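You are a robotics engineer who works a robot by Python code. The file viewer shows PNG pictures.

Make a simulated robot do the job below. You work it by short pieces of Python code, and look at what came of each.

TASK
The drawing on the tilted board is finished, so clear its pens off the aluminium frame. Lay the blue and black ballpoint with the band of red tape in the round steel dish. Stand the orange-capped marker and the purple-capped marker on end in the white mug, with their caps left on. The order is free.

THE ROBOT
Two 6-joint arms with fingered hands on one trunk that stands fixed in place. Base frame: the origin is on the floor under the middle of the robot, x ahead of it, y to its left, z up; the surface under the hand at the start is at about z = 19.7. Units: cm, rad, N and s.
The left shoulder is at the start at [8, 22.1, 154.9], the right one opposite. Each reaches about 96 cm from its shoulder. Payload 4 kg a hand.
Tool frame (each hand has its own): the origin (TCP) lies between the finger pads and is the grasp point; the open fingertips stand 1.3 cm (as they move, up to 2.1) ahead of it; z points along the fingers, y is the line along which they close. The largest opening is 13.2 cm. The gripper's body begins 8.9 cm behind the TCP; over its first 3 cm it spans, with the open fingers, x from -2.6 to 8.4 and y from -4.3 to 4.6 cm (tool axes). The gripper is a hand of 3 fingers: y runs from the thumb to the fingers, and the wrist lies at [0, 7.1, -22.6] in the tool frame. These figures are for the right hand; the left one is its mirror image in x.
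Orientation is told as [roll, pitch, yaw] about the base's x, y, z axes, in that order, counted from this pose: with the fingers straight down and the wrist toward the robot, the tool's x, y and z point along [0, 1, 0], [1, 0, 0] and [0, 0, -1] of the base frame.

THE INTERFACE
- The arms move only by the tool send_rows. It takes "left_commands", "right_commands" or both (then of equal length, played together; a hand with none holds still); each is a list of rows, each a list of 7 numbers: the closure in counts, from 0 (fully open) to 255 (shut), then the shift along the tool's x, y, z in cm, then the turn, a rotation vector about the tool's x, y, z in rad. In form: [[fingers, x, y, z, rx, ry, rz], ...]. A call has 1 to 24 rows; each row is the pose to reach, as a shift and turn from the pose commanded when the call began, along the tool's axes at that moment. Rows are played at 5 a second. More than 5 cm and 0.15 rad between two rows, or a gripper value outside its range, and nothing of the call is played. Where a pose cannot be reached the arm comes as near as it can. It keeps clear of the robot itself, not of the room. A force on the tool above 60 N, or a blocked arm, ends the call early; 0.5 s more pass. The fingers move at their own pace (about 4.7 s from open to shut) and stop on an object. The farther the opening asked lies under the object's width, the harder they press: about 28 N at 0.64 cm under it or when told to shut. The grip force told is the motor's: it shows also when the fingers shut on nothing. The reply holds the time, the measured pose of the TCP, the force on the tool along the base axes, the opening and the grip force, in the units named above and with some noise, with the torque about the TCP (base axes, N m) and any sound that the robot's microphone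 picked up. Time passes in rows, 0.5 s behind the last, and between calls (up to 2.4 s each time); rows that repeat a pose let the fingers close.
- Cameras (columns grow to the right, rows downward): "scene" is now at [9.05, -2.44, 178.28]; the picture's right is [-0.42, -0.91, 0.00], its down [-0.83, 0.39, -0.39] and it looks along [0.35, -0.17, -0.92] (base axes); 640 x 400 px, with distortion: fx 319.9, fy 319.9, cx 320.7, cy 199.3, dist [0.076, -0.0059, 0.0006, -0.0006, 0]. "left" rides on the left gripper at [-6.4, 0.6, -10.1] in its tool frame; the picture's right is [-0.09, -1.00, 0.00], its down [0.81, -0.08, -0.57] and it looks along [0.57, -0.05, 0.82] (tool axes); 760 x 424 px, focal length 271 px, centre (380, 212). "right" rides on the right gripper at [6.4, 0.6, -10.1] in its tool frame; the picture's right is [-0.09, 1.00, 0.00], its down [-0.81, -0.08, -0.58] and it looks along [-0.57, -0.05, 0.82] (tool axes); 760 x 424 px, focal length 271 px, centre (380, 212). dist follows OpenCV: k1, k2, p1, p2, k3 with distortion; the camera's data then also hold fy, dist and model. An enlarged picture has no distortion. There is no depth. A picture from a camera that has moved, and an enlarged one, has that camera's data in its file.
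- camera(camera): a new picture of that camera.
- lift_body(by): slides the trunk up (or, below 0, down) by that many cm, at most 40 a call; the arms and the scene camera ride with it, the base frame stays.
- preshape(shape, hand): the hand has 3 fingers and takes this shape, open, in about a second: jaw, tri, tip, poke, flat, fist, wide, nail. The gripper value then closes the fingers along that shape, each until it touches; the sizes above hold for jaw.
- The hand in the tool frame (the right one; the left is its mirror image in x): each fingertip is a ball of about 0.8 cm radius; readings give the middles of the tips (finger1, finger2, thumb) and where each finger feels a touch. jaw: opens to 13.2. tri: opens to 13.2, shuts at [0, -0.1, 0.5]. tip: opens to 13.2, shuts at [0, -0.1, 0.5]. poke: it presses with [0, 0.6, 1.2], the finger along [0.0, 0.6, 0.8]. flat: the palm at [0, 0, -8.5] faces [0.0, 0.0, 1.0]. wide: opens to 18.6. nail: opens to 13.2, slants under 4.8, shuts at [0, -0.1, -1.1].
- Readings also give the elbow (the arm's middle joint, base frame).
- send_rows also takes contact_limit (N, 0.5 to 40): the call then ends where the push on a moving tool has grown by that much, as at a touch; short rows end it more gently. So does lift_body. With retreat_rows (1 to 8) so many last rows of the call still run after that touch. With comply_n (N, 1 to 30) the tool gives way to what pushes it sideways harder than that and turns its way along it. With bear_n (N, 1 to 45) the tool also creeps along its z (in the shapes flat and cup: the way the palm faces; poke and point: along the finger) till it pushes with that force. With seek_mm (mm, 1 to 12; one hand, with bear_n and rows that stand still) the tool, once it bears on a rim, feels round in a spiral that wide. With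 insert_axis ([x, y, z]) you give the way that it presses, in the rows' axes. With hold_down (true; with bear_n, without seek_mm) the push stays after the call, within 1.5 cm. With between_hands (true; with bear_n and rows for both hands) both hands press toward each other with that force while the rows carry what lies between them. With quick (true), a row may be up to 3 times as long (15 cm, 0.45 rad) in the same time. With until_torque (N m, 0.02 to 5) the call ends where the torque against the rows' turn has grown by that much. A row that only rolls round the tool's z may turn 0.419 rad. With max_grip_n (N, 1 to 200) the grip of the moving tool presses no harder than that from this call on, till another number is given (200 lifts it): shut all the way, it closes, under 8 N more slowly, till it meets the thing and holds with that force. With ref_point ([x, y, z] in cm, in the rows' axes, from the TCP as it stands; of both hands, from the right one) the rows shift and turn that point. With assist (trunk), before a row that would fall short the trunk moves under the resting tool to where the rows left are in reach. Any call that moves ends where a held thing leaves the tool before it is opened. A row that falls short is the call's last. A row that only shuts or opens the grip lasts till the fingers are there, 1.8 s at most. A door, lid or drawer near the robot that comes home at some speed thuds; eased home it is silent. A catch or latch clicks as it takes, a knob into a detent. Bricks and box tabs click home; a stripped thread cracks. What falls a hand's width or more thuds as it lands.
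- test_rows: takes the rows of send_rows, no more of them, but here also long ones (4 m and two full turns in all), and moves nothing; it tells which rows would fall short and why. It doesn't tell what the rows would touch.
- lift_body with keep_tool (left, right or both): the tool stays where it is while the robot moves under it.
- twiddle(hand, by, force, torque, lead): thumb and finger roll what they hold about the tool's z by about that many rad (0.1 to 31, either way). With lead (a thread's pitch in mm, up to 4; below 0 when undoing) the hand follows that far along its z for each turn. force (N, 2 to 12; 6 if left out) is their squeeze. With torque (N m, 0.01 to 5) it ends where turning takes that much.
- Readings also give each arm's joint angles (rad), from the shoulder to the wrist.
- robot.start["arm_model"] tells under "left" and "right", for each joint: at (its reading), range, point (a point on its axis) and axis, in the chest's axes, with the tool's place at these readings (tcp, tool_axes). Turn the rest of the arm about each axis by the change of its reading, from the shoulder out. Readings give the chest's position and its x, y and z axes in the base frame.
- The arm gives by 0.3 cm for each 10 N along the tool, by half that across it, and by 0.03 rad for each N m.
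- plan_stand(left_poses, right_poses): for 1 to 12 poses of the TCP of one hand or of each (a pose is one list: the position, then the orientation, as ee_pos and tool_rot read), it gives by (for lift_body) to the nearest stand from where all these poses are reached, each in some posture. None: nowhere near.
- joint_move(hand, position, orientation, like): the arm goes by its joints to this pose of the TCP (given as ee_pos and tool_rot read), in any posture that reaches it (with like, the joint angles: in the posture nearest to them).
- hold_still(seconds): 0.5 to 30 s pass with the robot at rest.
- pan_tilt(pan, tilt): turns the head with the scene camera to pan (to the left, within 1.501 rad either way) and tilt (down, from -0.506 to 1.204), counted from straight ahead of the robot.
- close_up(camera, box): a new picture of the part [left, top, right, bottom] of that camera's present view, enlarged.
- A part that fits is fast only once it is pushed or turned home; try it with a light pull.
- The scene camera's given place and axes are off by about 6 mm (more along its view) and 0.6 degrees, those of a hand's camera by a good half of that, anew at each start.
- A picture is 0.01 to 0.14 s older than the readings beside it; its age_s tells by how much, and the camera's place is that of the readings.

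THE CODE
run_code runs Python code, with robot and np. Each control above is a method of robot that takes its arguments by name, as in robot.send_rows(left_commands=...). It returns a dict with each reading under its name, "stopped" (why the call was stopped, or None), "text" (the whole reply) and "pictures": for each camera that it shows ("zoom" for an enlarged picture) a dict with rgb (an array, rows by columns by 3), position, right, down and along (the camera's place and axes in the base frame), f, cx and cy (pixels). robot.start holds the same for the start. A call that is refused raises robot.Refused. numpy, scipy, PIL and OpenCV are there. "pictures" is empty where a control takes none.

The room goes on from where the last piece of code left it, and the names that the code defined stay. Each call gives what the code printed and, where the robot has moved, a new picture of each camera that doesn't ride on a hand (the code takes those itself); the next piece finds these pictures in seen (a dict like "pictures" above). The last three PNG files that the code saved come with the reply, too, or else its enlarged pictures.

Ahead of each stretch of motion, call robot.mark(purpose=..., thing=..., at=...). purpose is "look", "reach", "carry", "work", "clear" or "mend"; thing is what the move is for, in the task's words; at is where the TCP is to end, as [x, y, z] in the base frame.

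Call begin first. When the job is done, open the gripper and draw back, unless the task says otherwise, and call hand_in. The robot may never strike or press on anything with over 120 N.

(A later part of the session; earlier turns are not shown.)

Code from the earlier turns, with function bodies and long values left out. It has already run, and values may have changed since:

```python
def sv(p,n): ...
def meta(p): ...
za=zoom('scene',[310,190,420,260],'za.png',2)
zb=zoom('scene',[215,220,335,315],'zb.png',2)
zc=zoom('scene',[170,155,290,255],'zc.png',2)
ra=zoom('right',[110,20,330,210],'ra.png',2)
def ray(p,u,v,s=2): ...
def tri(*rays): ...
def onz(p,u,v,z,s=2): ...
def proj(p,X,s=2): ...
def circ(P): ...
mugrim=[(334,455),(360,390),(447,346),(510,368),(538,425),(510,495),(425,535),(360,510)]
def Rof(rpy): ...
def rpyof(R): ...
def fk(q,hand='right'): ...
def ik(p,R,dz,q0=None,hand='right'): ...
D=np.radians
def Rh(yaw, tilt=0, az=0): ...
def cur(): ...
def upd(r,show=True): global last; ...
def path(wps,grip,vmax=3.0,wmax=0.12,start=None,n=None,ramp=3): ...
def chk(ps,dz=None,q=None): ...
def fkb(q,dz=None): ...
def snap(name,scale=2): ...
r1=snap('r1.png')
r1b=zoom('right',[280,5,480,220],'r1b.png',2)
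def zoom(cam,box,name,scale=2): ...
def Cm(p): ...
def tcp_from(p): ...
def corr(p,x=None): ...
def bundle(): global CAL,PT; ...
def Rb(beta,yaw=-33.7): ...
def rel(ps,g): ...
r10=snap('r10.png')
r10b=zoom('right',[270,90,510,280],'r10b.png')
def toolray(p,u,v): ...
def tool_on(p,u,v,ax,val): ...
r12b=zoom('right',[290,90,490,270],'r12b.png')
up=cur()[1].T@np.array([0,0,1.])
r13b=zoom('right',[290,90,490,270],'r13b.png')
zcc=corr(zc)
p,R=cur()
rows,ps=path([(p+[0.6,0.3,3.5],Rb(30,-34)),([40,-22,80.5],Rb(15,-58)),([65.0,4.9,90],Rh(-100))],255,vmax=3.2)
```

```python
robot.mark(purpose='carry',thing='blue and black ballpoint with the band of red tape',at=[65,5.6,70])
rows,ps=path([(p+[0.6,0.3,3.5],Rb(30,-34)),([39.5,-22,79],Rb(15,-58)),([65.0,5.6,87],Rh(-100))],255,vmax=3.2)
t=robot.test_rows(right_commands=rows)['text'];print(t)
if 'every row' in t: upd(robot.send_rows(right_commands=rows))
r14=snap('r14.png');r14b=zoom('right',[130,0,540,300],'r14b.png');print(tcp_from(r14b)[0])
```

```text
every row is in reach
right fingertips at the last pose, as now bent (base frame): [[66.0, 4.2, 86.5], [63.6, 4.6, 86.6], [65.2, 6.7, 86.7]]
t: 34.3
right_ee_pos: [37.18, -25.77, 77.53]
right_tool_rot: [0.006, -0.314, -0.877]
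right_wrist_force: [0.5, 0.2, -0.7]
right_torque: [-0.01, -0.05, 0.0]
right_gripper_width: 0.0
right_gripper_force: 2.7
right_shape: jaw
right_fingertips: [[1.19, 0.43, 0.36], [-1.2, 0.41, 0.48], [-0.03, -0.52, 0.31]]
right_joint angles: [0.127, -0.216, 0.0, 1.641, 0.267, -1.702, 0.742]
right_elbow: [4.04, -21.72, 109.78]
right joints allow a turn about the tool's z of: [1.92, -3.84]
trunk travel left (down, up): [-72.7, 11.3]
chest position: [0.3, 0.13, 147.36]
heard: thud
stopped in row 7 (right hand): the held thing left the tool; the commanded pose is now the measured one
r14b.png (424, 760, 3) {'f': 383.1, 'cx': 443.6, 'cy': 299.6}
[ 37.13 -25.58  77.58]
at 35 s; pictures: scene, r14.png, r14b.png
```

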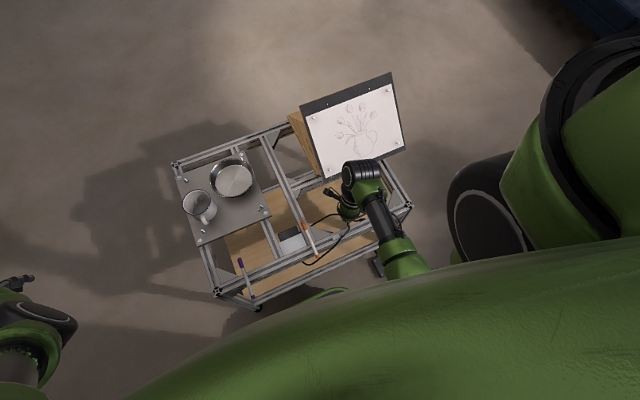

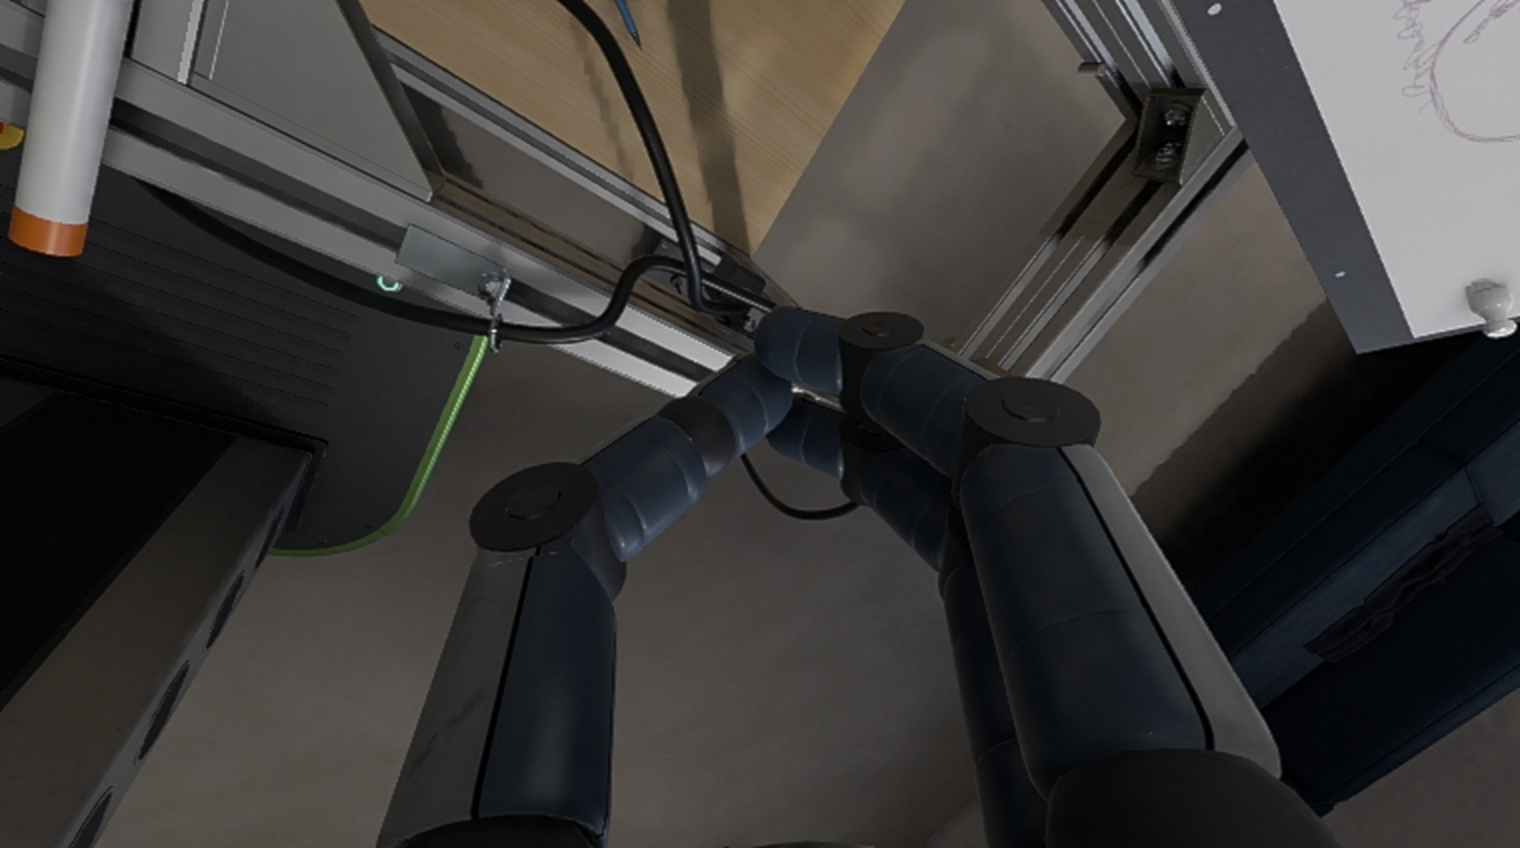

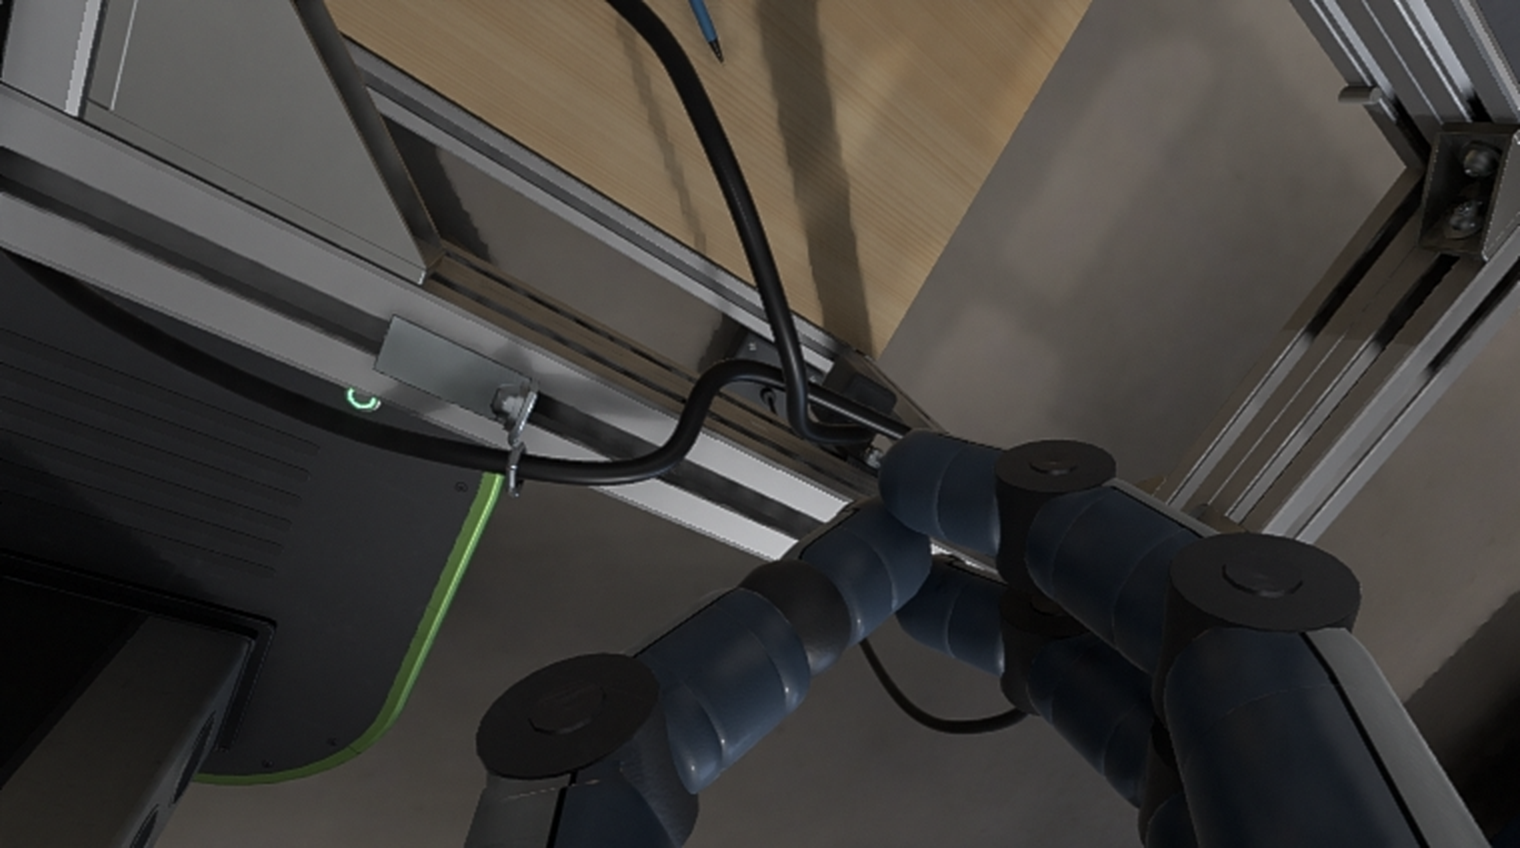

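```python
ze=zoom('scene',[270,165,390,265],'ze.png')
r14c=zoom('right',[250,0,380,70],'r14c.png')
zf=zoom('scene',[160,130,440,330],'zf.png')
```

```text
ze.png (397, 640, 3) {'f': 1273.1, 'cx': 283.1, 'cy': 136.3}
r14c.png (424, 760, 3) {'f': 1584.6, 'cx': 760.0, 'cy': 1239.4}
zf.png (397, 640, 3) {'f': 640.9, 'cx': 359.5, 'cy': 138.3}
at 35 s; pictures: ze.png, r14c.png, zf.png
```

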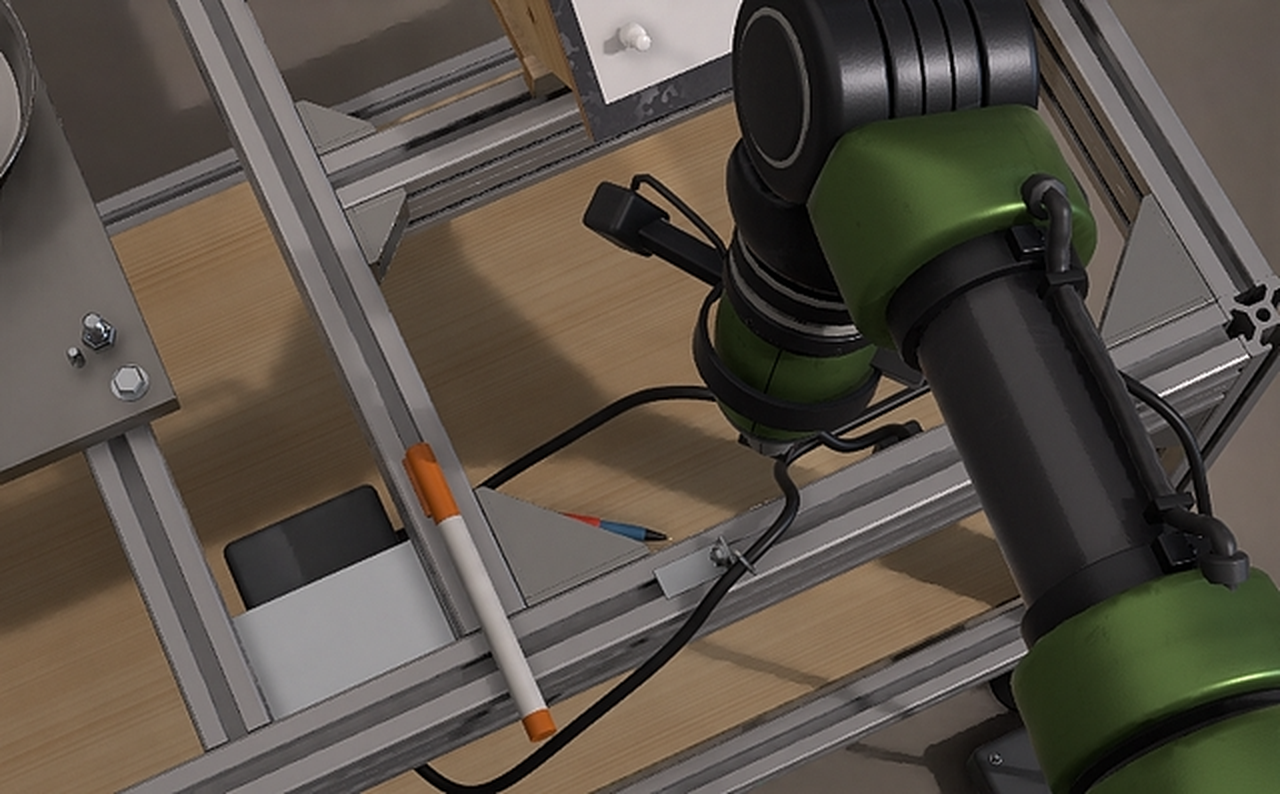

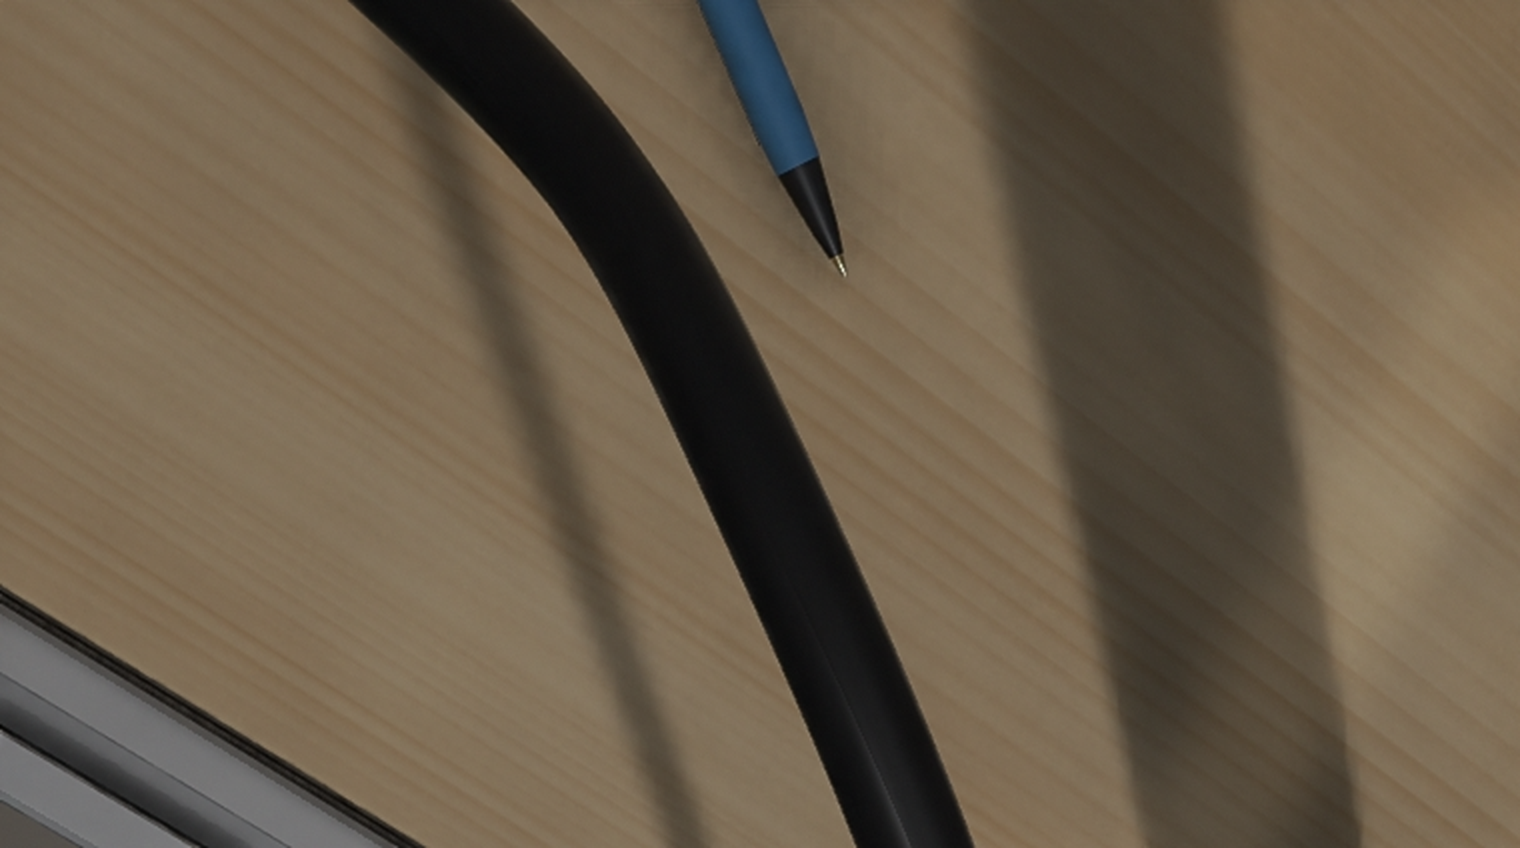

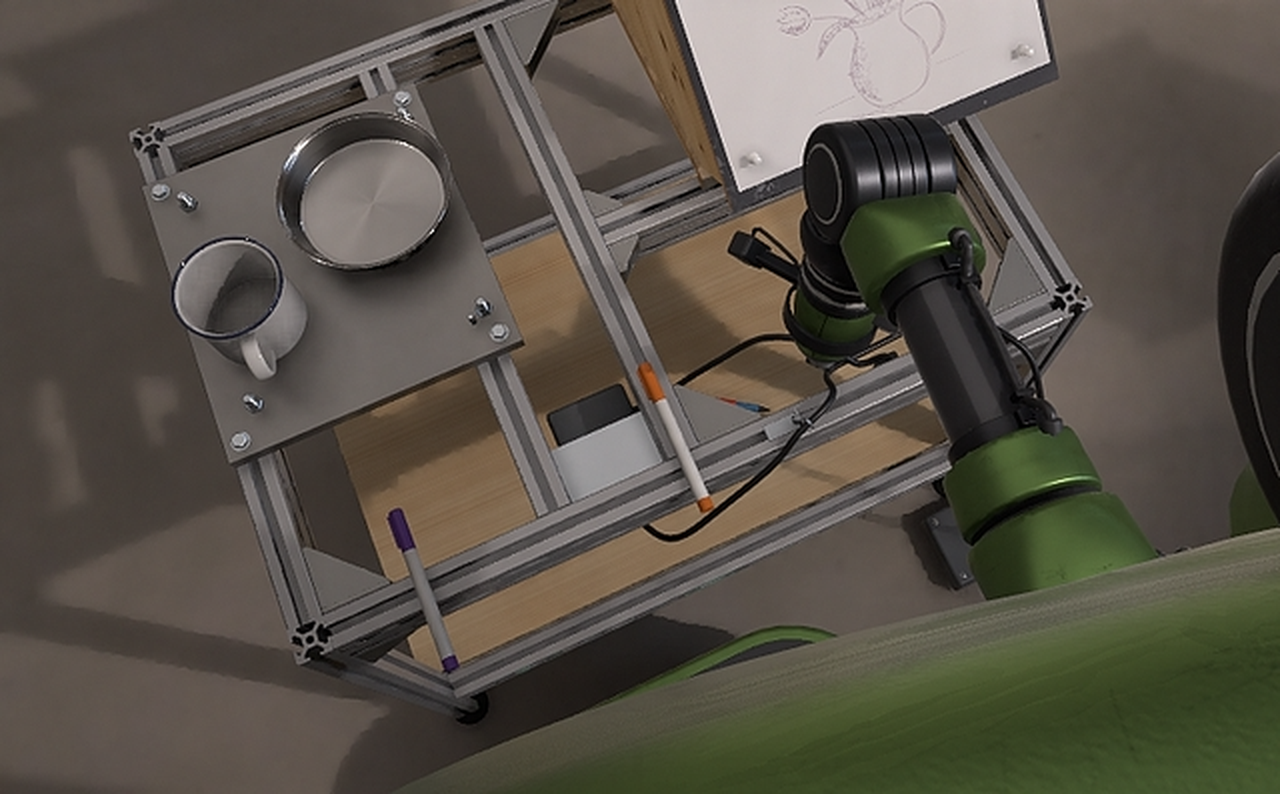

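```python
def T(*obs): return tri(*[ray(corr(p),u,v) for p,u,v in obs])
print('bp tip',T((ze,670,539),(r14c,845,276)),'blue',T((ze,645,534),(r14c,798,168)))
for z in (32,33,34): print(z,onz(corr(ze),670,539,z),onz(corr(ze),600,524,z),onz(corr(r14c),845,276,z),onz(corr(r14c),727,0,z),onz(corr(r14c),798,168,z))
print('orange end',T((zb,1000,360),(r14,46,240)),onz(corr(r14),46,240,67.55),onz(corr(r14),50,215,67.55),onz(corr(r14),88,0,67.55))
print('orange width',np.linalg.norm(onz(corr(r14),28,110,67.55)-onz(corr(r14),108,120,67.55)))
print('base ring',T((r1,481,75),(r14,388,282)))
print('shelf corner',T((r14,750,255),(r10,598,220)),T((r14,750,255),(za,828,550)))
print('box',T((r10b,93,162),(ra,1048,354)))
print('hanging cam',T((r1b,835,190),(ra,835,270)))
print('gusset',T((ze,481,487),(zb,940,108)),onz(corr(ze),481,487,66.95),onz(corr(r14),430,198,66.95),onz(corr(ze),648,549,66.95))
for uv in [(370,25),(790,295)]:
    print([onz(corr(r14),*uv,z) for z in (15,20,25)])
```

```text
bp tip (array([ 47.11, -25.99,  20.4 ]), [0.21, 0.21]) blue (array([ 47.89, -24.61,  21.13]), [0.24, 0.24])
32 [ 44.09 -24.29  32.  ] [ 46.56 -21.09  32.  ] [ 45.99 -24.67  32.  ] [ 47.85 -21.91  32.  ] [ 46.73 -23.55  32.  ]
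33 [ 43.84 -24.12  33.  ] [ 46.28 -20.95  33.  ] [ 45.88 -24.57  33.  ] [ 47.71 -21.86  33.  ] [ 46.61 -23.47  33.  ]
34 [ 43.58 -23.96  34.  ] [ 46.01 -20.8   34.  ] [ 45.78 -24.47  34.  ] [ 47.57 -21.81  34.  ] [ 46.49 -23.39  34.  ]
orange end (array([ 29.71, -10.21,  67.65]), [0.03, 0.03]) [ 29.64 -10.18  67.55] [ 30.38 -10.19  67.55] [ 35.93 -10.29  67.55]
orange width 1.4353984660791546
base ring (array([ 15.72, -13.38,  26.77]), [0.09, 0.09])
shelf corner (array([ 35.73, -46.51,  22.09]), [0.23, 0.23]) (array([ 35.78, -47.4 ,  20.57]), [0.51, 0.51])
box (array([ 25.23, -44.64,   6.02]), [0.0, 0.0])
hanging cam (array([ 37.48, -31.33,  59.  ]), [0.1, 0.1])
gusset (array([ 41.35, -12.59,  64.7 ]), [0.07, 0.07]) [ 40.68 -12.3   66.95] [ 35.17 -17.61  66.95] [ 35.22 -17.54  66.95]
[array([34.84, -4.05, 15.  ]), array([35.21, -5.11, 20.  ]), array([35.59, -6.16, 25.  ])]
[array([ 33.32, -57.79,  15.  ]), array([ 33.8 , -55.14,  20.  ]), array([ 34.28, -52.49,  25.  ])]
at 35 s; pictures: none, as the robot has not moved
```

```python
MUG=np.array([60.3,17.55])
qs=[-0.7,0.2,0,1.3,0.3,-0.6,1.7]
for dz in (-14.5,-20,-25):
  for tilt in (60,70,80):
    for az in (0,20,40):
        print(dz,tilt,az,*ik([*MUG,87],Rh(-90,tilt,az),dz,qs),*ik([*MUG,78],Rh(-90,tilt,az),dz,qs))
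def fingers(w):
    # capsule chains (point, radius) in tool frame at opening w
    d=(w-2.7)/2;out=[]
    for x in (1.2,-1.2):
        out.append([([x,2.15+d,.5],.85),([x,3.57+d*1.0,-1.45],1.0),([x,4.5+d*.7,-4.65],1.15),([x,3.5,-9.5],1.3)])
    out.append([([0,-2.2+d*-1,.42],.95),([0,-3.2-d,-1.46],1.05),([0,-4.7-d*.7,-4.6],1.3),([0,-3.3,-9.5],1.4)])
    P=[]
    for ch in out:
        for (a,ra_),(b,rb_) in zip(ch[:-1],ch[1:]):
            for s in np.linspace(0,1,8): P.append([*(np.array(a)*(1-s)+np.array(b)*s),ra_*(1-s)+rb_*s])
    return np.array(P)
def mugclear(p,R,w,zr=76.4):
    F=fingers(w);X=F[:,:3]@R.T+p;r=np.linalg.norm(X[:,:2],axis=1)
    return (np.hypot(r-4.12,np.maximum(0,X[:,2]-zr+.15))-.18-F[:,3]).min()
for tilt in (55,60,65,70,80,90):
    R=Rh(-90,tilt);best=None
    for x in np.arange(-2,4,.25):
        for z in np.arange(75,82,.1):
            p=np.array([x,0,z]);b=p+R@[-8.3,0,.45]
            ax=np.array([p+R@[s,0,.45] for s in np.linspace(-8.3,5.3,30)]);ins=ax[ax[:,2]<76.6]
            if b[2]>68.6 and abs(ins[:,0]).max()<2.9 and mugclear(p,R,2.2)>.35:
                if best is None or b[2]<best[0]: best=(b[2].round(2),x,z.round(1),b[0].round(1))
                break
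    print(tilt,best)
```

```text
-14.5 60 0 [-0.78  0.23  0.    1.26 -0.04 -0.31  1.97] 0.0 [-0.78  0.35  0.    0.81  0.62  0.02  1.31] 0.0
-14.5 60 20 [-0.63  0.19  0.    1.31  0.93 -0.58  0.89] 0.0 [-0.63  0.3   0.    0.89  1.46 -0.45  0.28] 0.0
-14.5 60 40 [-0.48  0.26  0.    1.22  1.16 -1.    0.51] 0.0 [-0.48  0.39  0.    0.75  1.4  -0.9   0.1 ] 0.0
-14.5 70 0 [-0.81  0.22  0.    1.16 -0.75 -0.11  2.57] 0.0 [-0.81  0.41  0.    0.59  0.25  0.32  1.58] 0.0
-14.5 70 20 [-0.64  0.17  0.    1.24  1.3  -0.44  0.41] 0.0 [-0.64  0.32  0.    0.73  2.04 -0.48 -0.41] 0.0
-14.5 70 40 [-0.47  0.24  0.    1.14  1.38 -0.93  0.19] 0.0 [-0.47  0.43  0.    0.54  1.69 -0.92 -0.32] 0.0
-14.5 80 0 [-0.83  0.25  0.    1.01  0.6   0.21  1.11] 0.0 [-0.82  0.55  0.    0.21  0.17  0.67  1.57] 1.08
-14.5 80 20 [-0.64  0.18  0.    1.1   1.88 -0.43 -0.29] 0.0 [-0.64  0.52  0.    0.21  2.55 -0.78 -1.07] 0.03
-14.5 80 40 [-0.47  0.25  0.    1.    1.64 -0.93 -0.18] 0.0 [-0.47  0.55  0.    0.21  1.96 -1.03 -0.75] 1.17
-20 60 0 [-0.78  0.22  0.    1.44 -0.03 -0.48  1.96] 0.0 [-0.78  0.26  0.    1.11 -0.06 -0.2   1.99] 0.0
-20 60 20 [-0.63  0.18  0.    1.49  0.76 -0.69  1.09] 0.0 [-0.63  0.22  0.    1.17  1.08 -0.52  0.7 ] 0.0
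-20 60 40 [-0.48  0.24  0.    1.41  1.07 -1.08  0.68] 0.0 [-0.48  0.29  0.    1.07  1.23 -0.96  0.37] 0.0
-20 70 0 [-0.81  0.19  0.    1.37 -0.3  -0.27  2.11] 0.0 [-0.81  0.27  0.    1.    1.07  0.09  0.75] 0.0
-20 70 20 [-0.64  0.14  0.    1.44  0.99 -0.51  0.75] 0.0 [-0.64  0.21  0.    1.08  1.56 -0.42  0.12] 0.0
-20 70 40 [-0.47  0.2   0.    1.35  1.26 -0.98  0.4 ] 0.0 [-0.47  0.28  0.    0.97  1.47 -0.92  0.03] 0.0
-20 80 0 [-0.82  0.19  0.    1.27 -1.3  -0.12  3.  ] 0.27 [-0.83  0.32  0.    0.8   0.36  0.34  1.36] 0.0
-20 80 20 [-0.64  0.13  0.    1.34  1.47 -0.41  0.16] 0.0 [-0.64  0.24  0.    0.91  2.13 -0.49 -0.57] 0.0
-20 80 40 [-0.47  0.19  0.    1.25  1.49 -0.93  0.06] 0.0 [-0.47  0.32  0.    0.78  1.75 -0.95 -0.36] 0.0
-25 60 0 [-0.78  0.22  0.    1.58 -0.02 -0.62  1.95] 0.0 [-0.78  0.23  0.    1.31 -0.04 -0.36  1.96] 0.0
-25 60 20 [-0.63  0.19  0.    1.63  0.66 -0.8   1.23] 0.0 [-0.63  0.19  0.    1.36  0.87 -0.61  0.95] 0.0
-25 60 40 [-0.48  0.25  0.    1.54  1.01 -1.15  0.82] 0.0 [-0.48  0.25  0.    1.27  1.13 -1.02  0.56] 0.0
-25 70 0 [-0.81  0.18  0.    1.53 -0.19 -0.41  2.  ] 0.0 [-0.81  0.21  0.    1.23 -0.53 -0.15  2.35] 0.0
-25 70 20 [-0.64  0.14  0.    1.59  0.81 -0.6   0.97] 0.0 [-0.64  0.16  0.    1.29  1.2  -0.46  0.51] 0.0
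-25 70 40 [-0.47  0.2   0.    1.51  1.17 -1.03  0.56] 0.0 [-0.47  0.23  0.    1.21  1.34 -0.94  0.25] 0.0
-25 80 0 [-0.83  0.17  0.    1.44 -0.62 -0.21  2.31] 0.0 [-0.83  0.23  0.    1.09  0.78  0.17  0.92] 0.0
-25 80 20 [-0.64  0.11  0.    1.51  1.15 -0.45  0.52] 0.0 [-0.64  0.16  0.    1.17  1.77 -0.42 -0.16] 0.0
-25 80 40 [-0.47  0.17  0.    1.43  1.38 -0.95  0.25] 0.0 [-0.47  0.23  0.    1.08  1.6  -0.93 -0.11] 0.0
55 (np.float64(70.74), np.float64(1.5), np.float64(77.8), np.float64(-2.9))
60 (np.float64(70.49), np.float64(2.0), np.float64(77.9), np.float64(-1.8))
65 (np.float64(70.39), np.float64(2.0), np.float64(78.1), np.float64(-1.1))
70 (np.float64(70.25), np.float64(2.0), np.float64(78.2), np.float64(-0.4))
80 (np.float64(70.35), np.float64(2.25), np.float64(78.6), np.float64(1.3))
90 (np.float64(70.7), np.float64(-0.5), np.float64(79.0), np.float64(-0.1))
at 35 s; pictures: none, as the robot has not moved
```

```python
robot.mark(purpose='reach',thing='orange-capped marker',at=[38.0,-10.35,68.2])
rows,ps=path([([38.0,-10.35,79],Rh(-91.3))],207,vmax=3)
t=robot.test_rows(right_commands=rows)['text'];print(t)
if 'every row' in t:
    upd(robot.send_rows(right_commands=rows),False)
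    r15=snap('r15.png')
    upd(robot.lift_body(by=-8))
    r16=snap('r16.png');r16b=zoom('right',[290,70,490,300],'r16b.png');print(tcp_from(r16b)[0])
```

```text
every row is in reach
right fingertips at the last pose, as now bent (base frame): [[39.1, -10.8, 78.5], [36.7, -10.7, 78.5], [37.9, -9.8, 78.6]]
t: 38.8
right_ee_pos: [37.86, -10.23, 70.98]
right_tool_rot: [0.0, 0.004, -1.591]
right_wrist_force: [0.1, 0.4, -0.5]
right_torque: [-0.02, 0.01, -0.01]
right_gripper_width: 2.42
right_gripper_force: 0.2
right_shape: jaw
right_fingertips: [[1.17, 1.95, 0.51], [-1.17, 1.99, 0.46], [-0.02, -2.01, 0.37]]
right_joint angles: [-0.154, -0.195, 0.0, 1.634, 0.709, -1.356, 1.616]
right_elbow: [4.44, -22.72, 101.89]
trunk travel left (down, up): [-64.7, 19.3]
chest position: [0.28, 0.15, 139.54]
r16b.png (424, 760, 3) {'f': 499.7, 'cx': 361.6, 'cy': 261.8}
[ 37.83 -10.29  71.07]
at 39 s; pictures: scene, r15.png, r16.png, r16b.png
```

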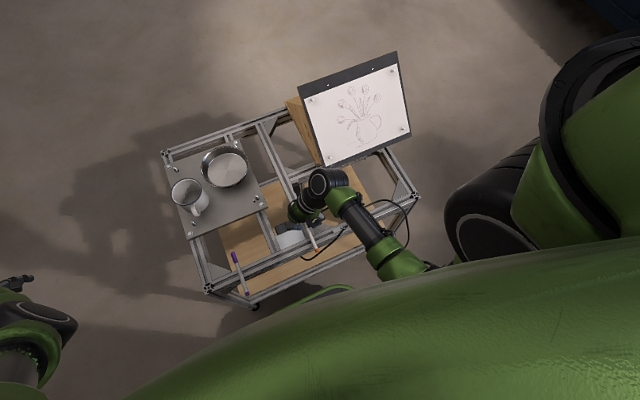

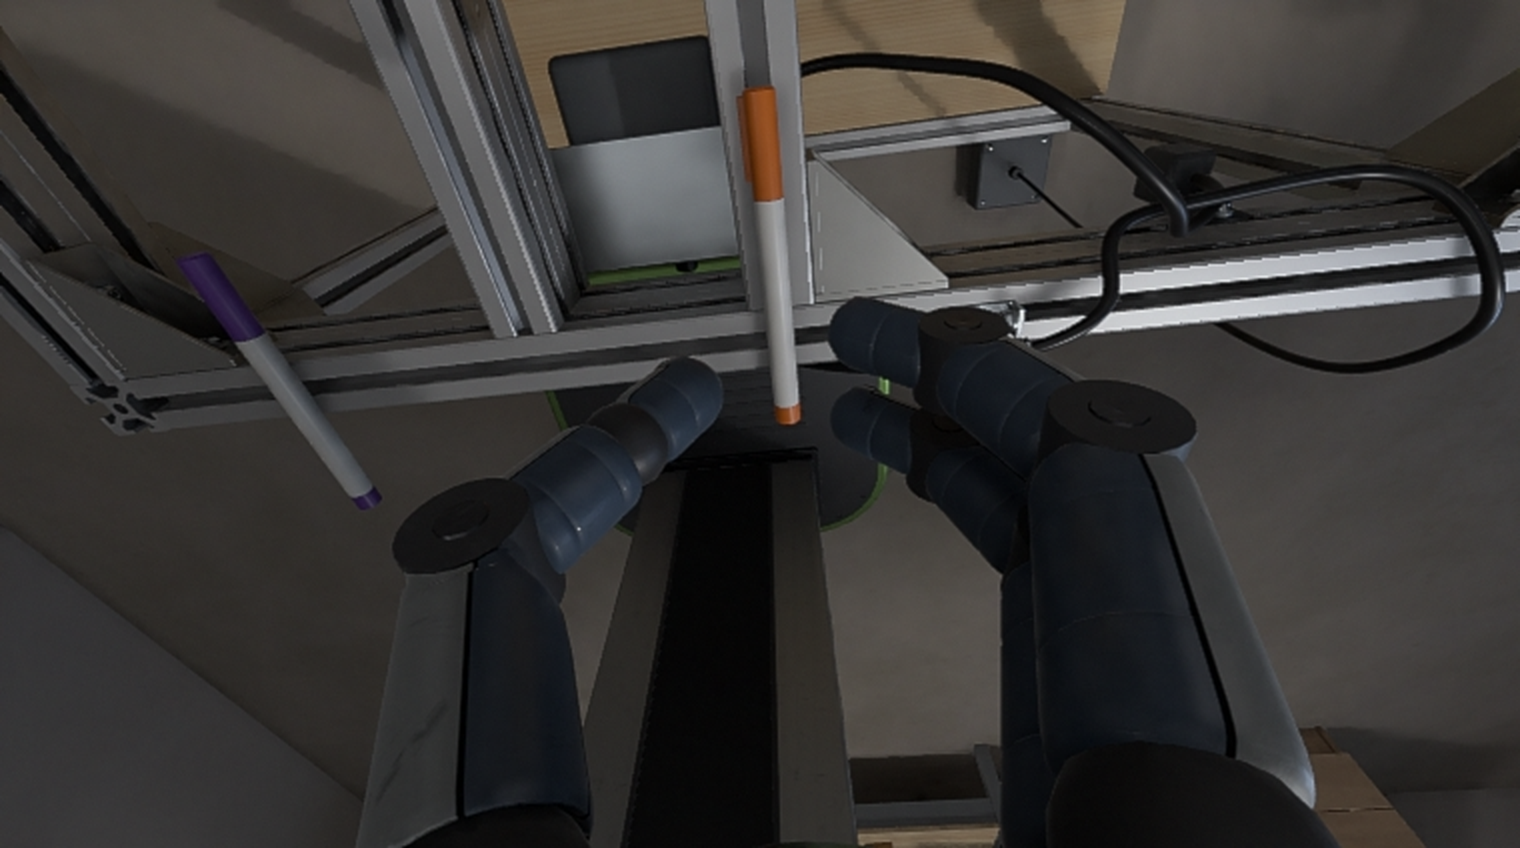

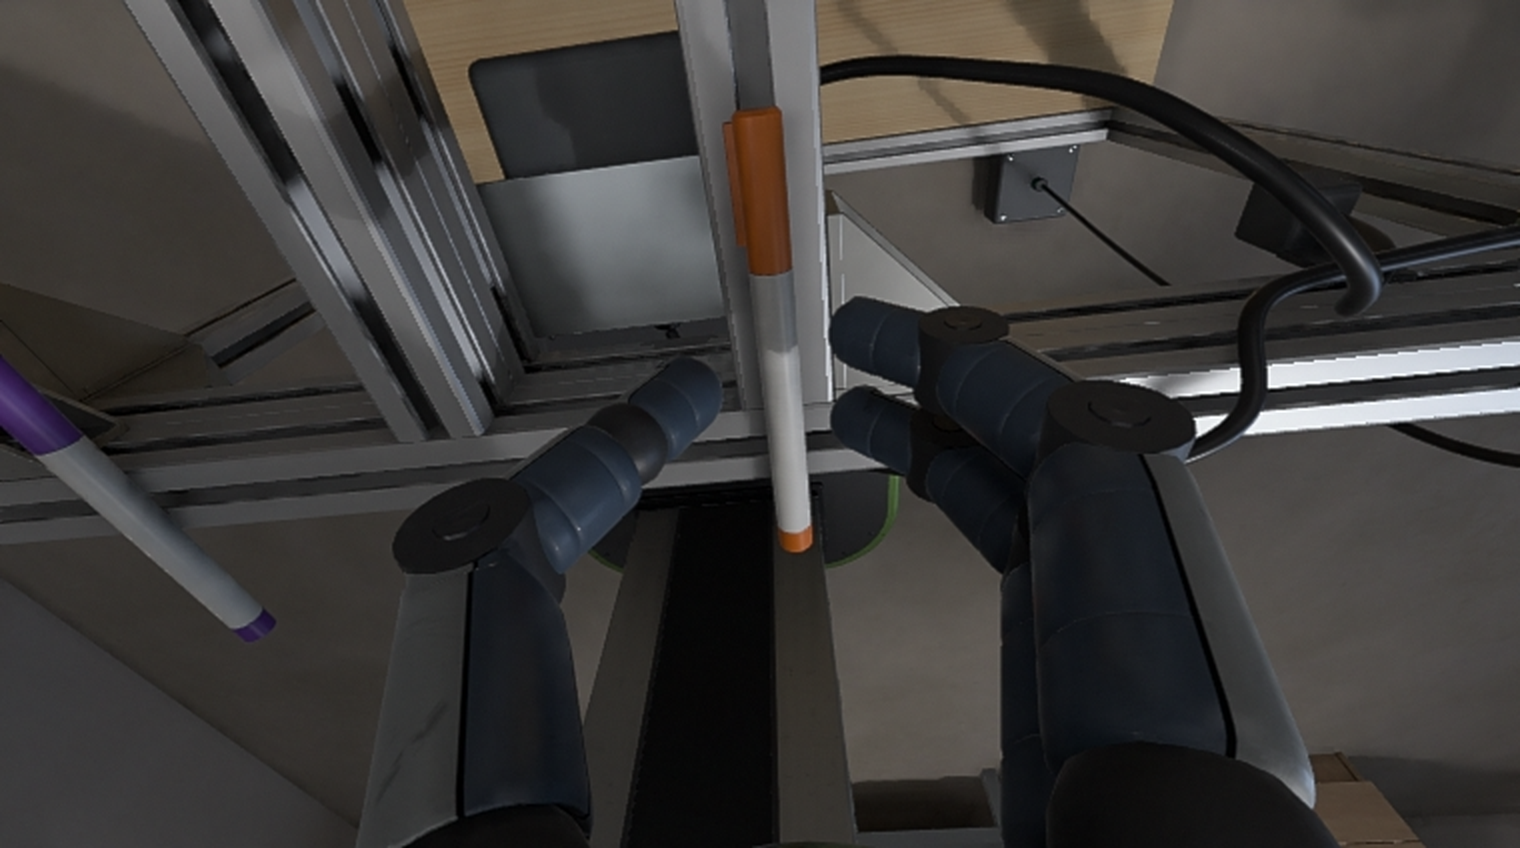

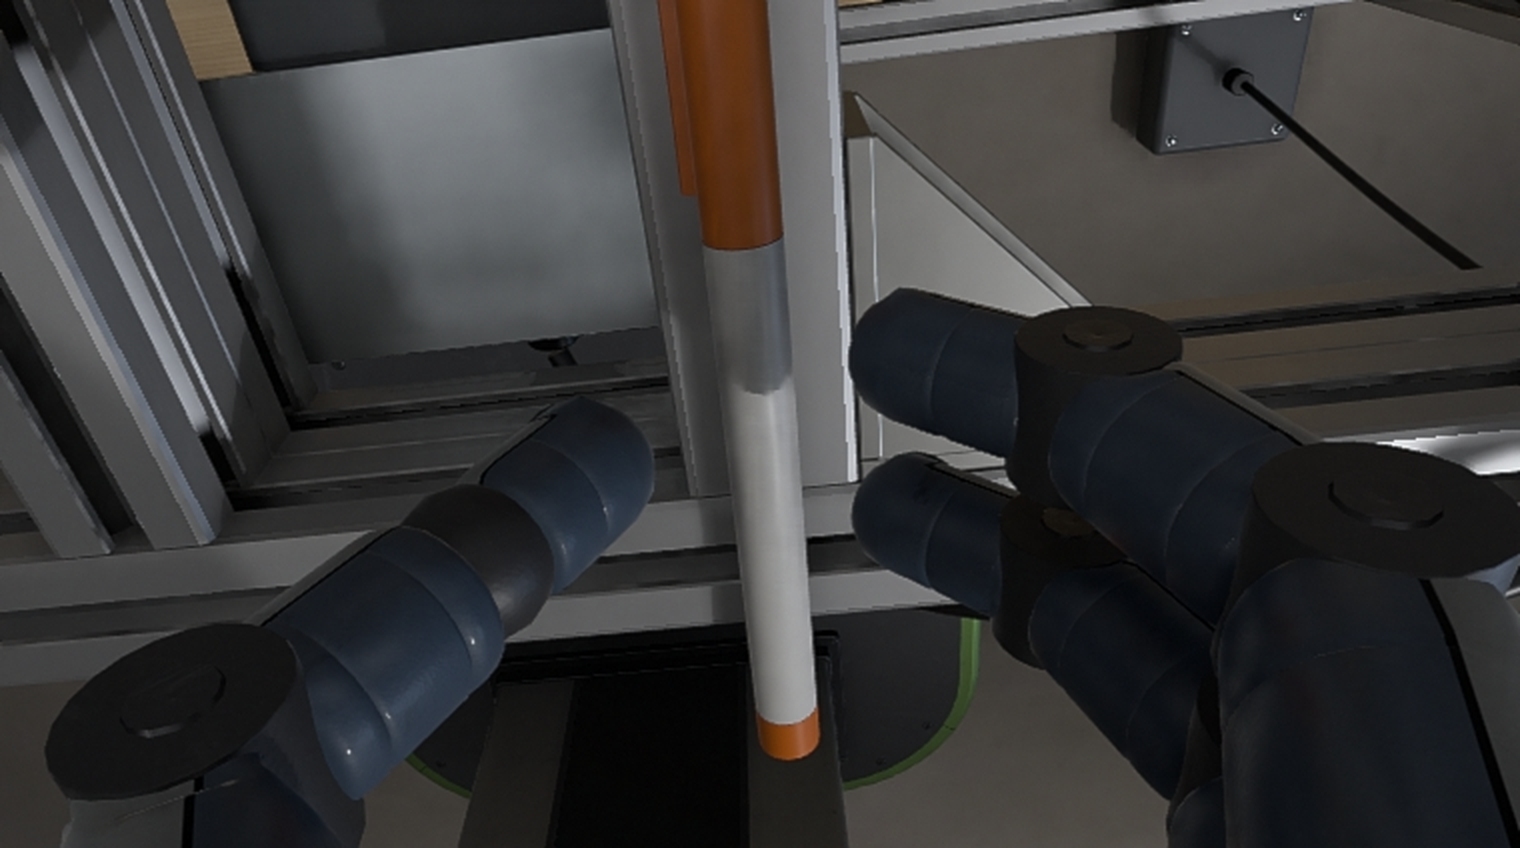

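```python
print('capend',T((r15,767,199),(r16b,743,242),(zb,906,141)),'cap',T((r15,759,90),(r16,757,110),(zb,873,68)))
print('pu capend',T((r15,248,337),(r16,58,445),(zb,412,439)),'pu end',T((r15,371,504),(r16,260,633),(zb,497,675)))
a,R=tcp_from(r16b);zz=a[2]-67.6
A_=tool_on(r16b,743,242,2,zz);B_=tool_on(r16b,787,716,2,zz);print(A_,B_,'w',np.linalg.norm(tool_on(r16b,705,270,2,zz)-tool_on(r16b,784,263,2,zz)))
print([tool_on(r16b,*uv,2,zz+.6) for uv in [(608,0),(690,495),(836,0),(858,480)]])
ang=np.arctan2(A_[1]-B_[1],A_[0]-B_[0]);x0=0.2;y0=np.interp(x0,[B_[0],A_[0]],[B_[1],A_[1]])+0.03;print(y0,ang)
zs=[.4,1.0,1.6,2.0,2.3]+list(np.arange(2.45,3.4,.1))
rows=[[216,x0*min(1,(i+1)/2),y0*min(1,(i+1)/2),float(z),0,0,ang*min(1,(i+1)/2)] for i,z in enumerate(zs)]
upd(robot.send_rows(right_commands=rows,contact_limit=2.5))
r17b=zoom('right',[290,110,490,270],'r17b.png');print(tcp_from(r17b)[0])
```

```text
capend (array([ 39.66, -10.36,  68.14]), [0.13, 0.06, 0.08]) cap (array([ 43.15, -10.44,  68.23]), [0.1, 0.07, 0.03])
pu capend (array([36.68, 12.62, 67.93]), [0.15, 0.19, 0.13]) pu end (array([26.69, 12.69, 67.88]), [0.09, 0.15, 0.17])
[1.66 0.09 3.47] [-7.79  0.15  3.47] w 1.1284939902647106
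[array([ 4.77, -1.37,  4.07]), array([-2.89, -1.2 ,  4.07]), array([4.49, 1.54, 4.07]), array([-2.86,  1.68,  4.07])]
0.13140142140315844 -0.005773759001965583
t: 41.5
right_ee_pos: [38.17, -10.54, 68.41]
right_tool_rot: [0.0, 0.002, -1.591]
right_wrist_force: [-0.6, 0.3, 0.6]
right_torque: [-0.01, 0.0, 0.01]
right_gripper_width: 2.01
right_gripper_force: 0.1
right_shape: jaw
right_fingertips: [[1.17, 1.85, 0.54], [-1.13, 1.79, 0.51], [-0.02, -1.93, 0.47]]
right_touch: [[1.13, 1.81, 1.56], -, -]
right_joint angles: [-0.145, -0.166, 0.0, 1.527, 0.721, -1.302, 1.559]
right_elbow: [5.47, -22.32, 101.78]
right joints allow a turn about the tool's z of: [1.047, -1.571]
trunk travel left (down, up): [-64.7, 19.3]
chest position: [0.29, 0.16, 139.55]
stopped in row 11 (right hand): the force on the tool changed by as much as was asked; the commanded pose now lies on the row's line, as far along as the tool got
r17b.png (424, 760, 3) {'f': 718.3, 'cx': 353.5, 'cy': 270.3}
[ 38.16 -10.47  68.36]
at 42 s; pictures: scene, r17b.png
```

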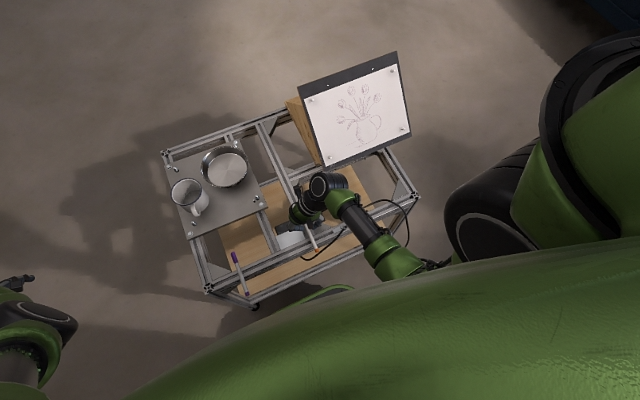

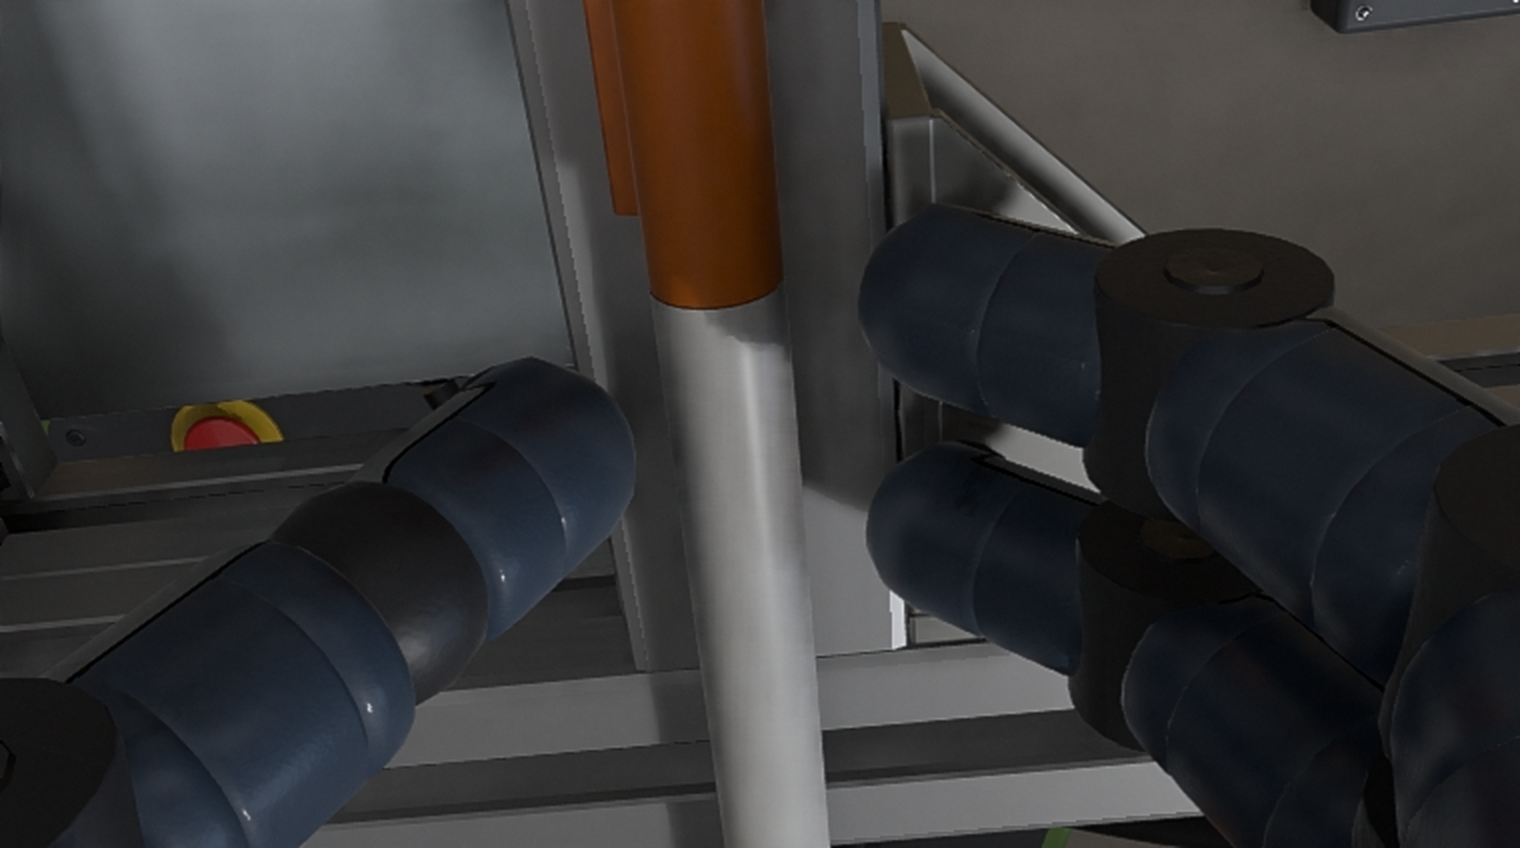

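```python
print(tool_on(r17b,716,290,2,.92),tool_on(r17b,777,845,2,.92),[tool_on(r17b,*uv,2,1.49) for uv in [(507,0),(637,668)]])
fs=[.08,.2,.35,.5,.65,.8,.92,1]
rows=[[216+12*f,0,-1.3*f,0.36*f-0.03*np.sin(np.pi*f),-D(19.5)*f,0,0] for f in fs]
print(robot.test_rows(right_commands=rows)['text'])
upd(robot.send_rows(right_commands=rows,contact_limit=4))
r18=snap('r18.png');r18b=zoom('right',[290,110,490,270],'r18b.png');print(tcp_from(r18b)[0])
```

```text
[ 1.24 -0.15  0.92] [-5.56 -0.09  0.92] [array([ 3.62, -1.58,  1.49]), array([-3.32, -1.41,  1.49])]
every row is in reach
right fingertips at the last pose, as now bent (base frame): [[39.3, -11.0, 68.2], [36.9, -11.0, 68.2], [38.1, -7.5, 67.0]]
t: 43.7
right_ee_pos: [38.12, -9.43, 68.13]
right_tool_rot: [0.001, -0.273, -1.588]
right_wrist_force: [-0.7, 0.1, -0.8]
right_torque: [-0.03, 0.02, -0.02]
right_gripper_width: 1.39
right_gripper_force: 0.0
right_shape: jaw
right_fingertips: [[1.15, 1.52, 0.63], [-1.15, 1.48, 0.59], [0.02, -1.6, 0.52]]
right_joint angles: [-0.377, -0.122, 0.0, 1.511, 0.412, -1.243, 1.859]
right_elbow: [7.19, -22.31, 102.05]
right joints allow a turn about the tool's z of: [0.873, -1.396]
trunk travel left (down, up): [-64.7, 19.3]
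chest position: [0.27, 0.14, 139.55]
stopped in row 8 (right hand): the force on the tool changed by as much as was asked; the commanded pose now lies on the row's line, as far along as the tool got
r18b.png (424, 760, 3) {'f': 718.3, 'cx': 353.5, 'cy': 270.3}
[38.18 -9.4  68.29]
at 44 s; pictures: scene, r18.png, r18b.png
```

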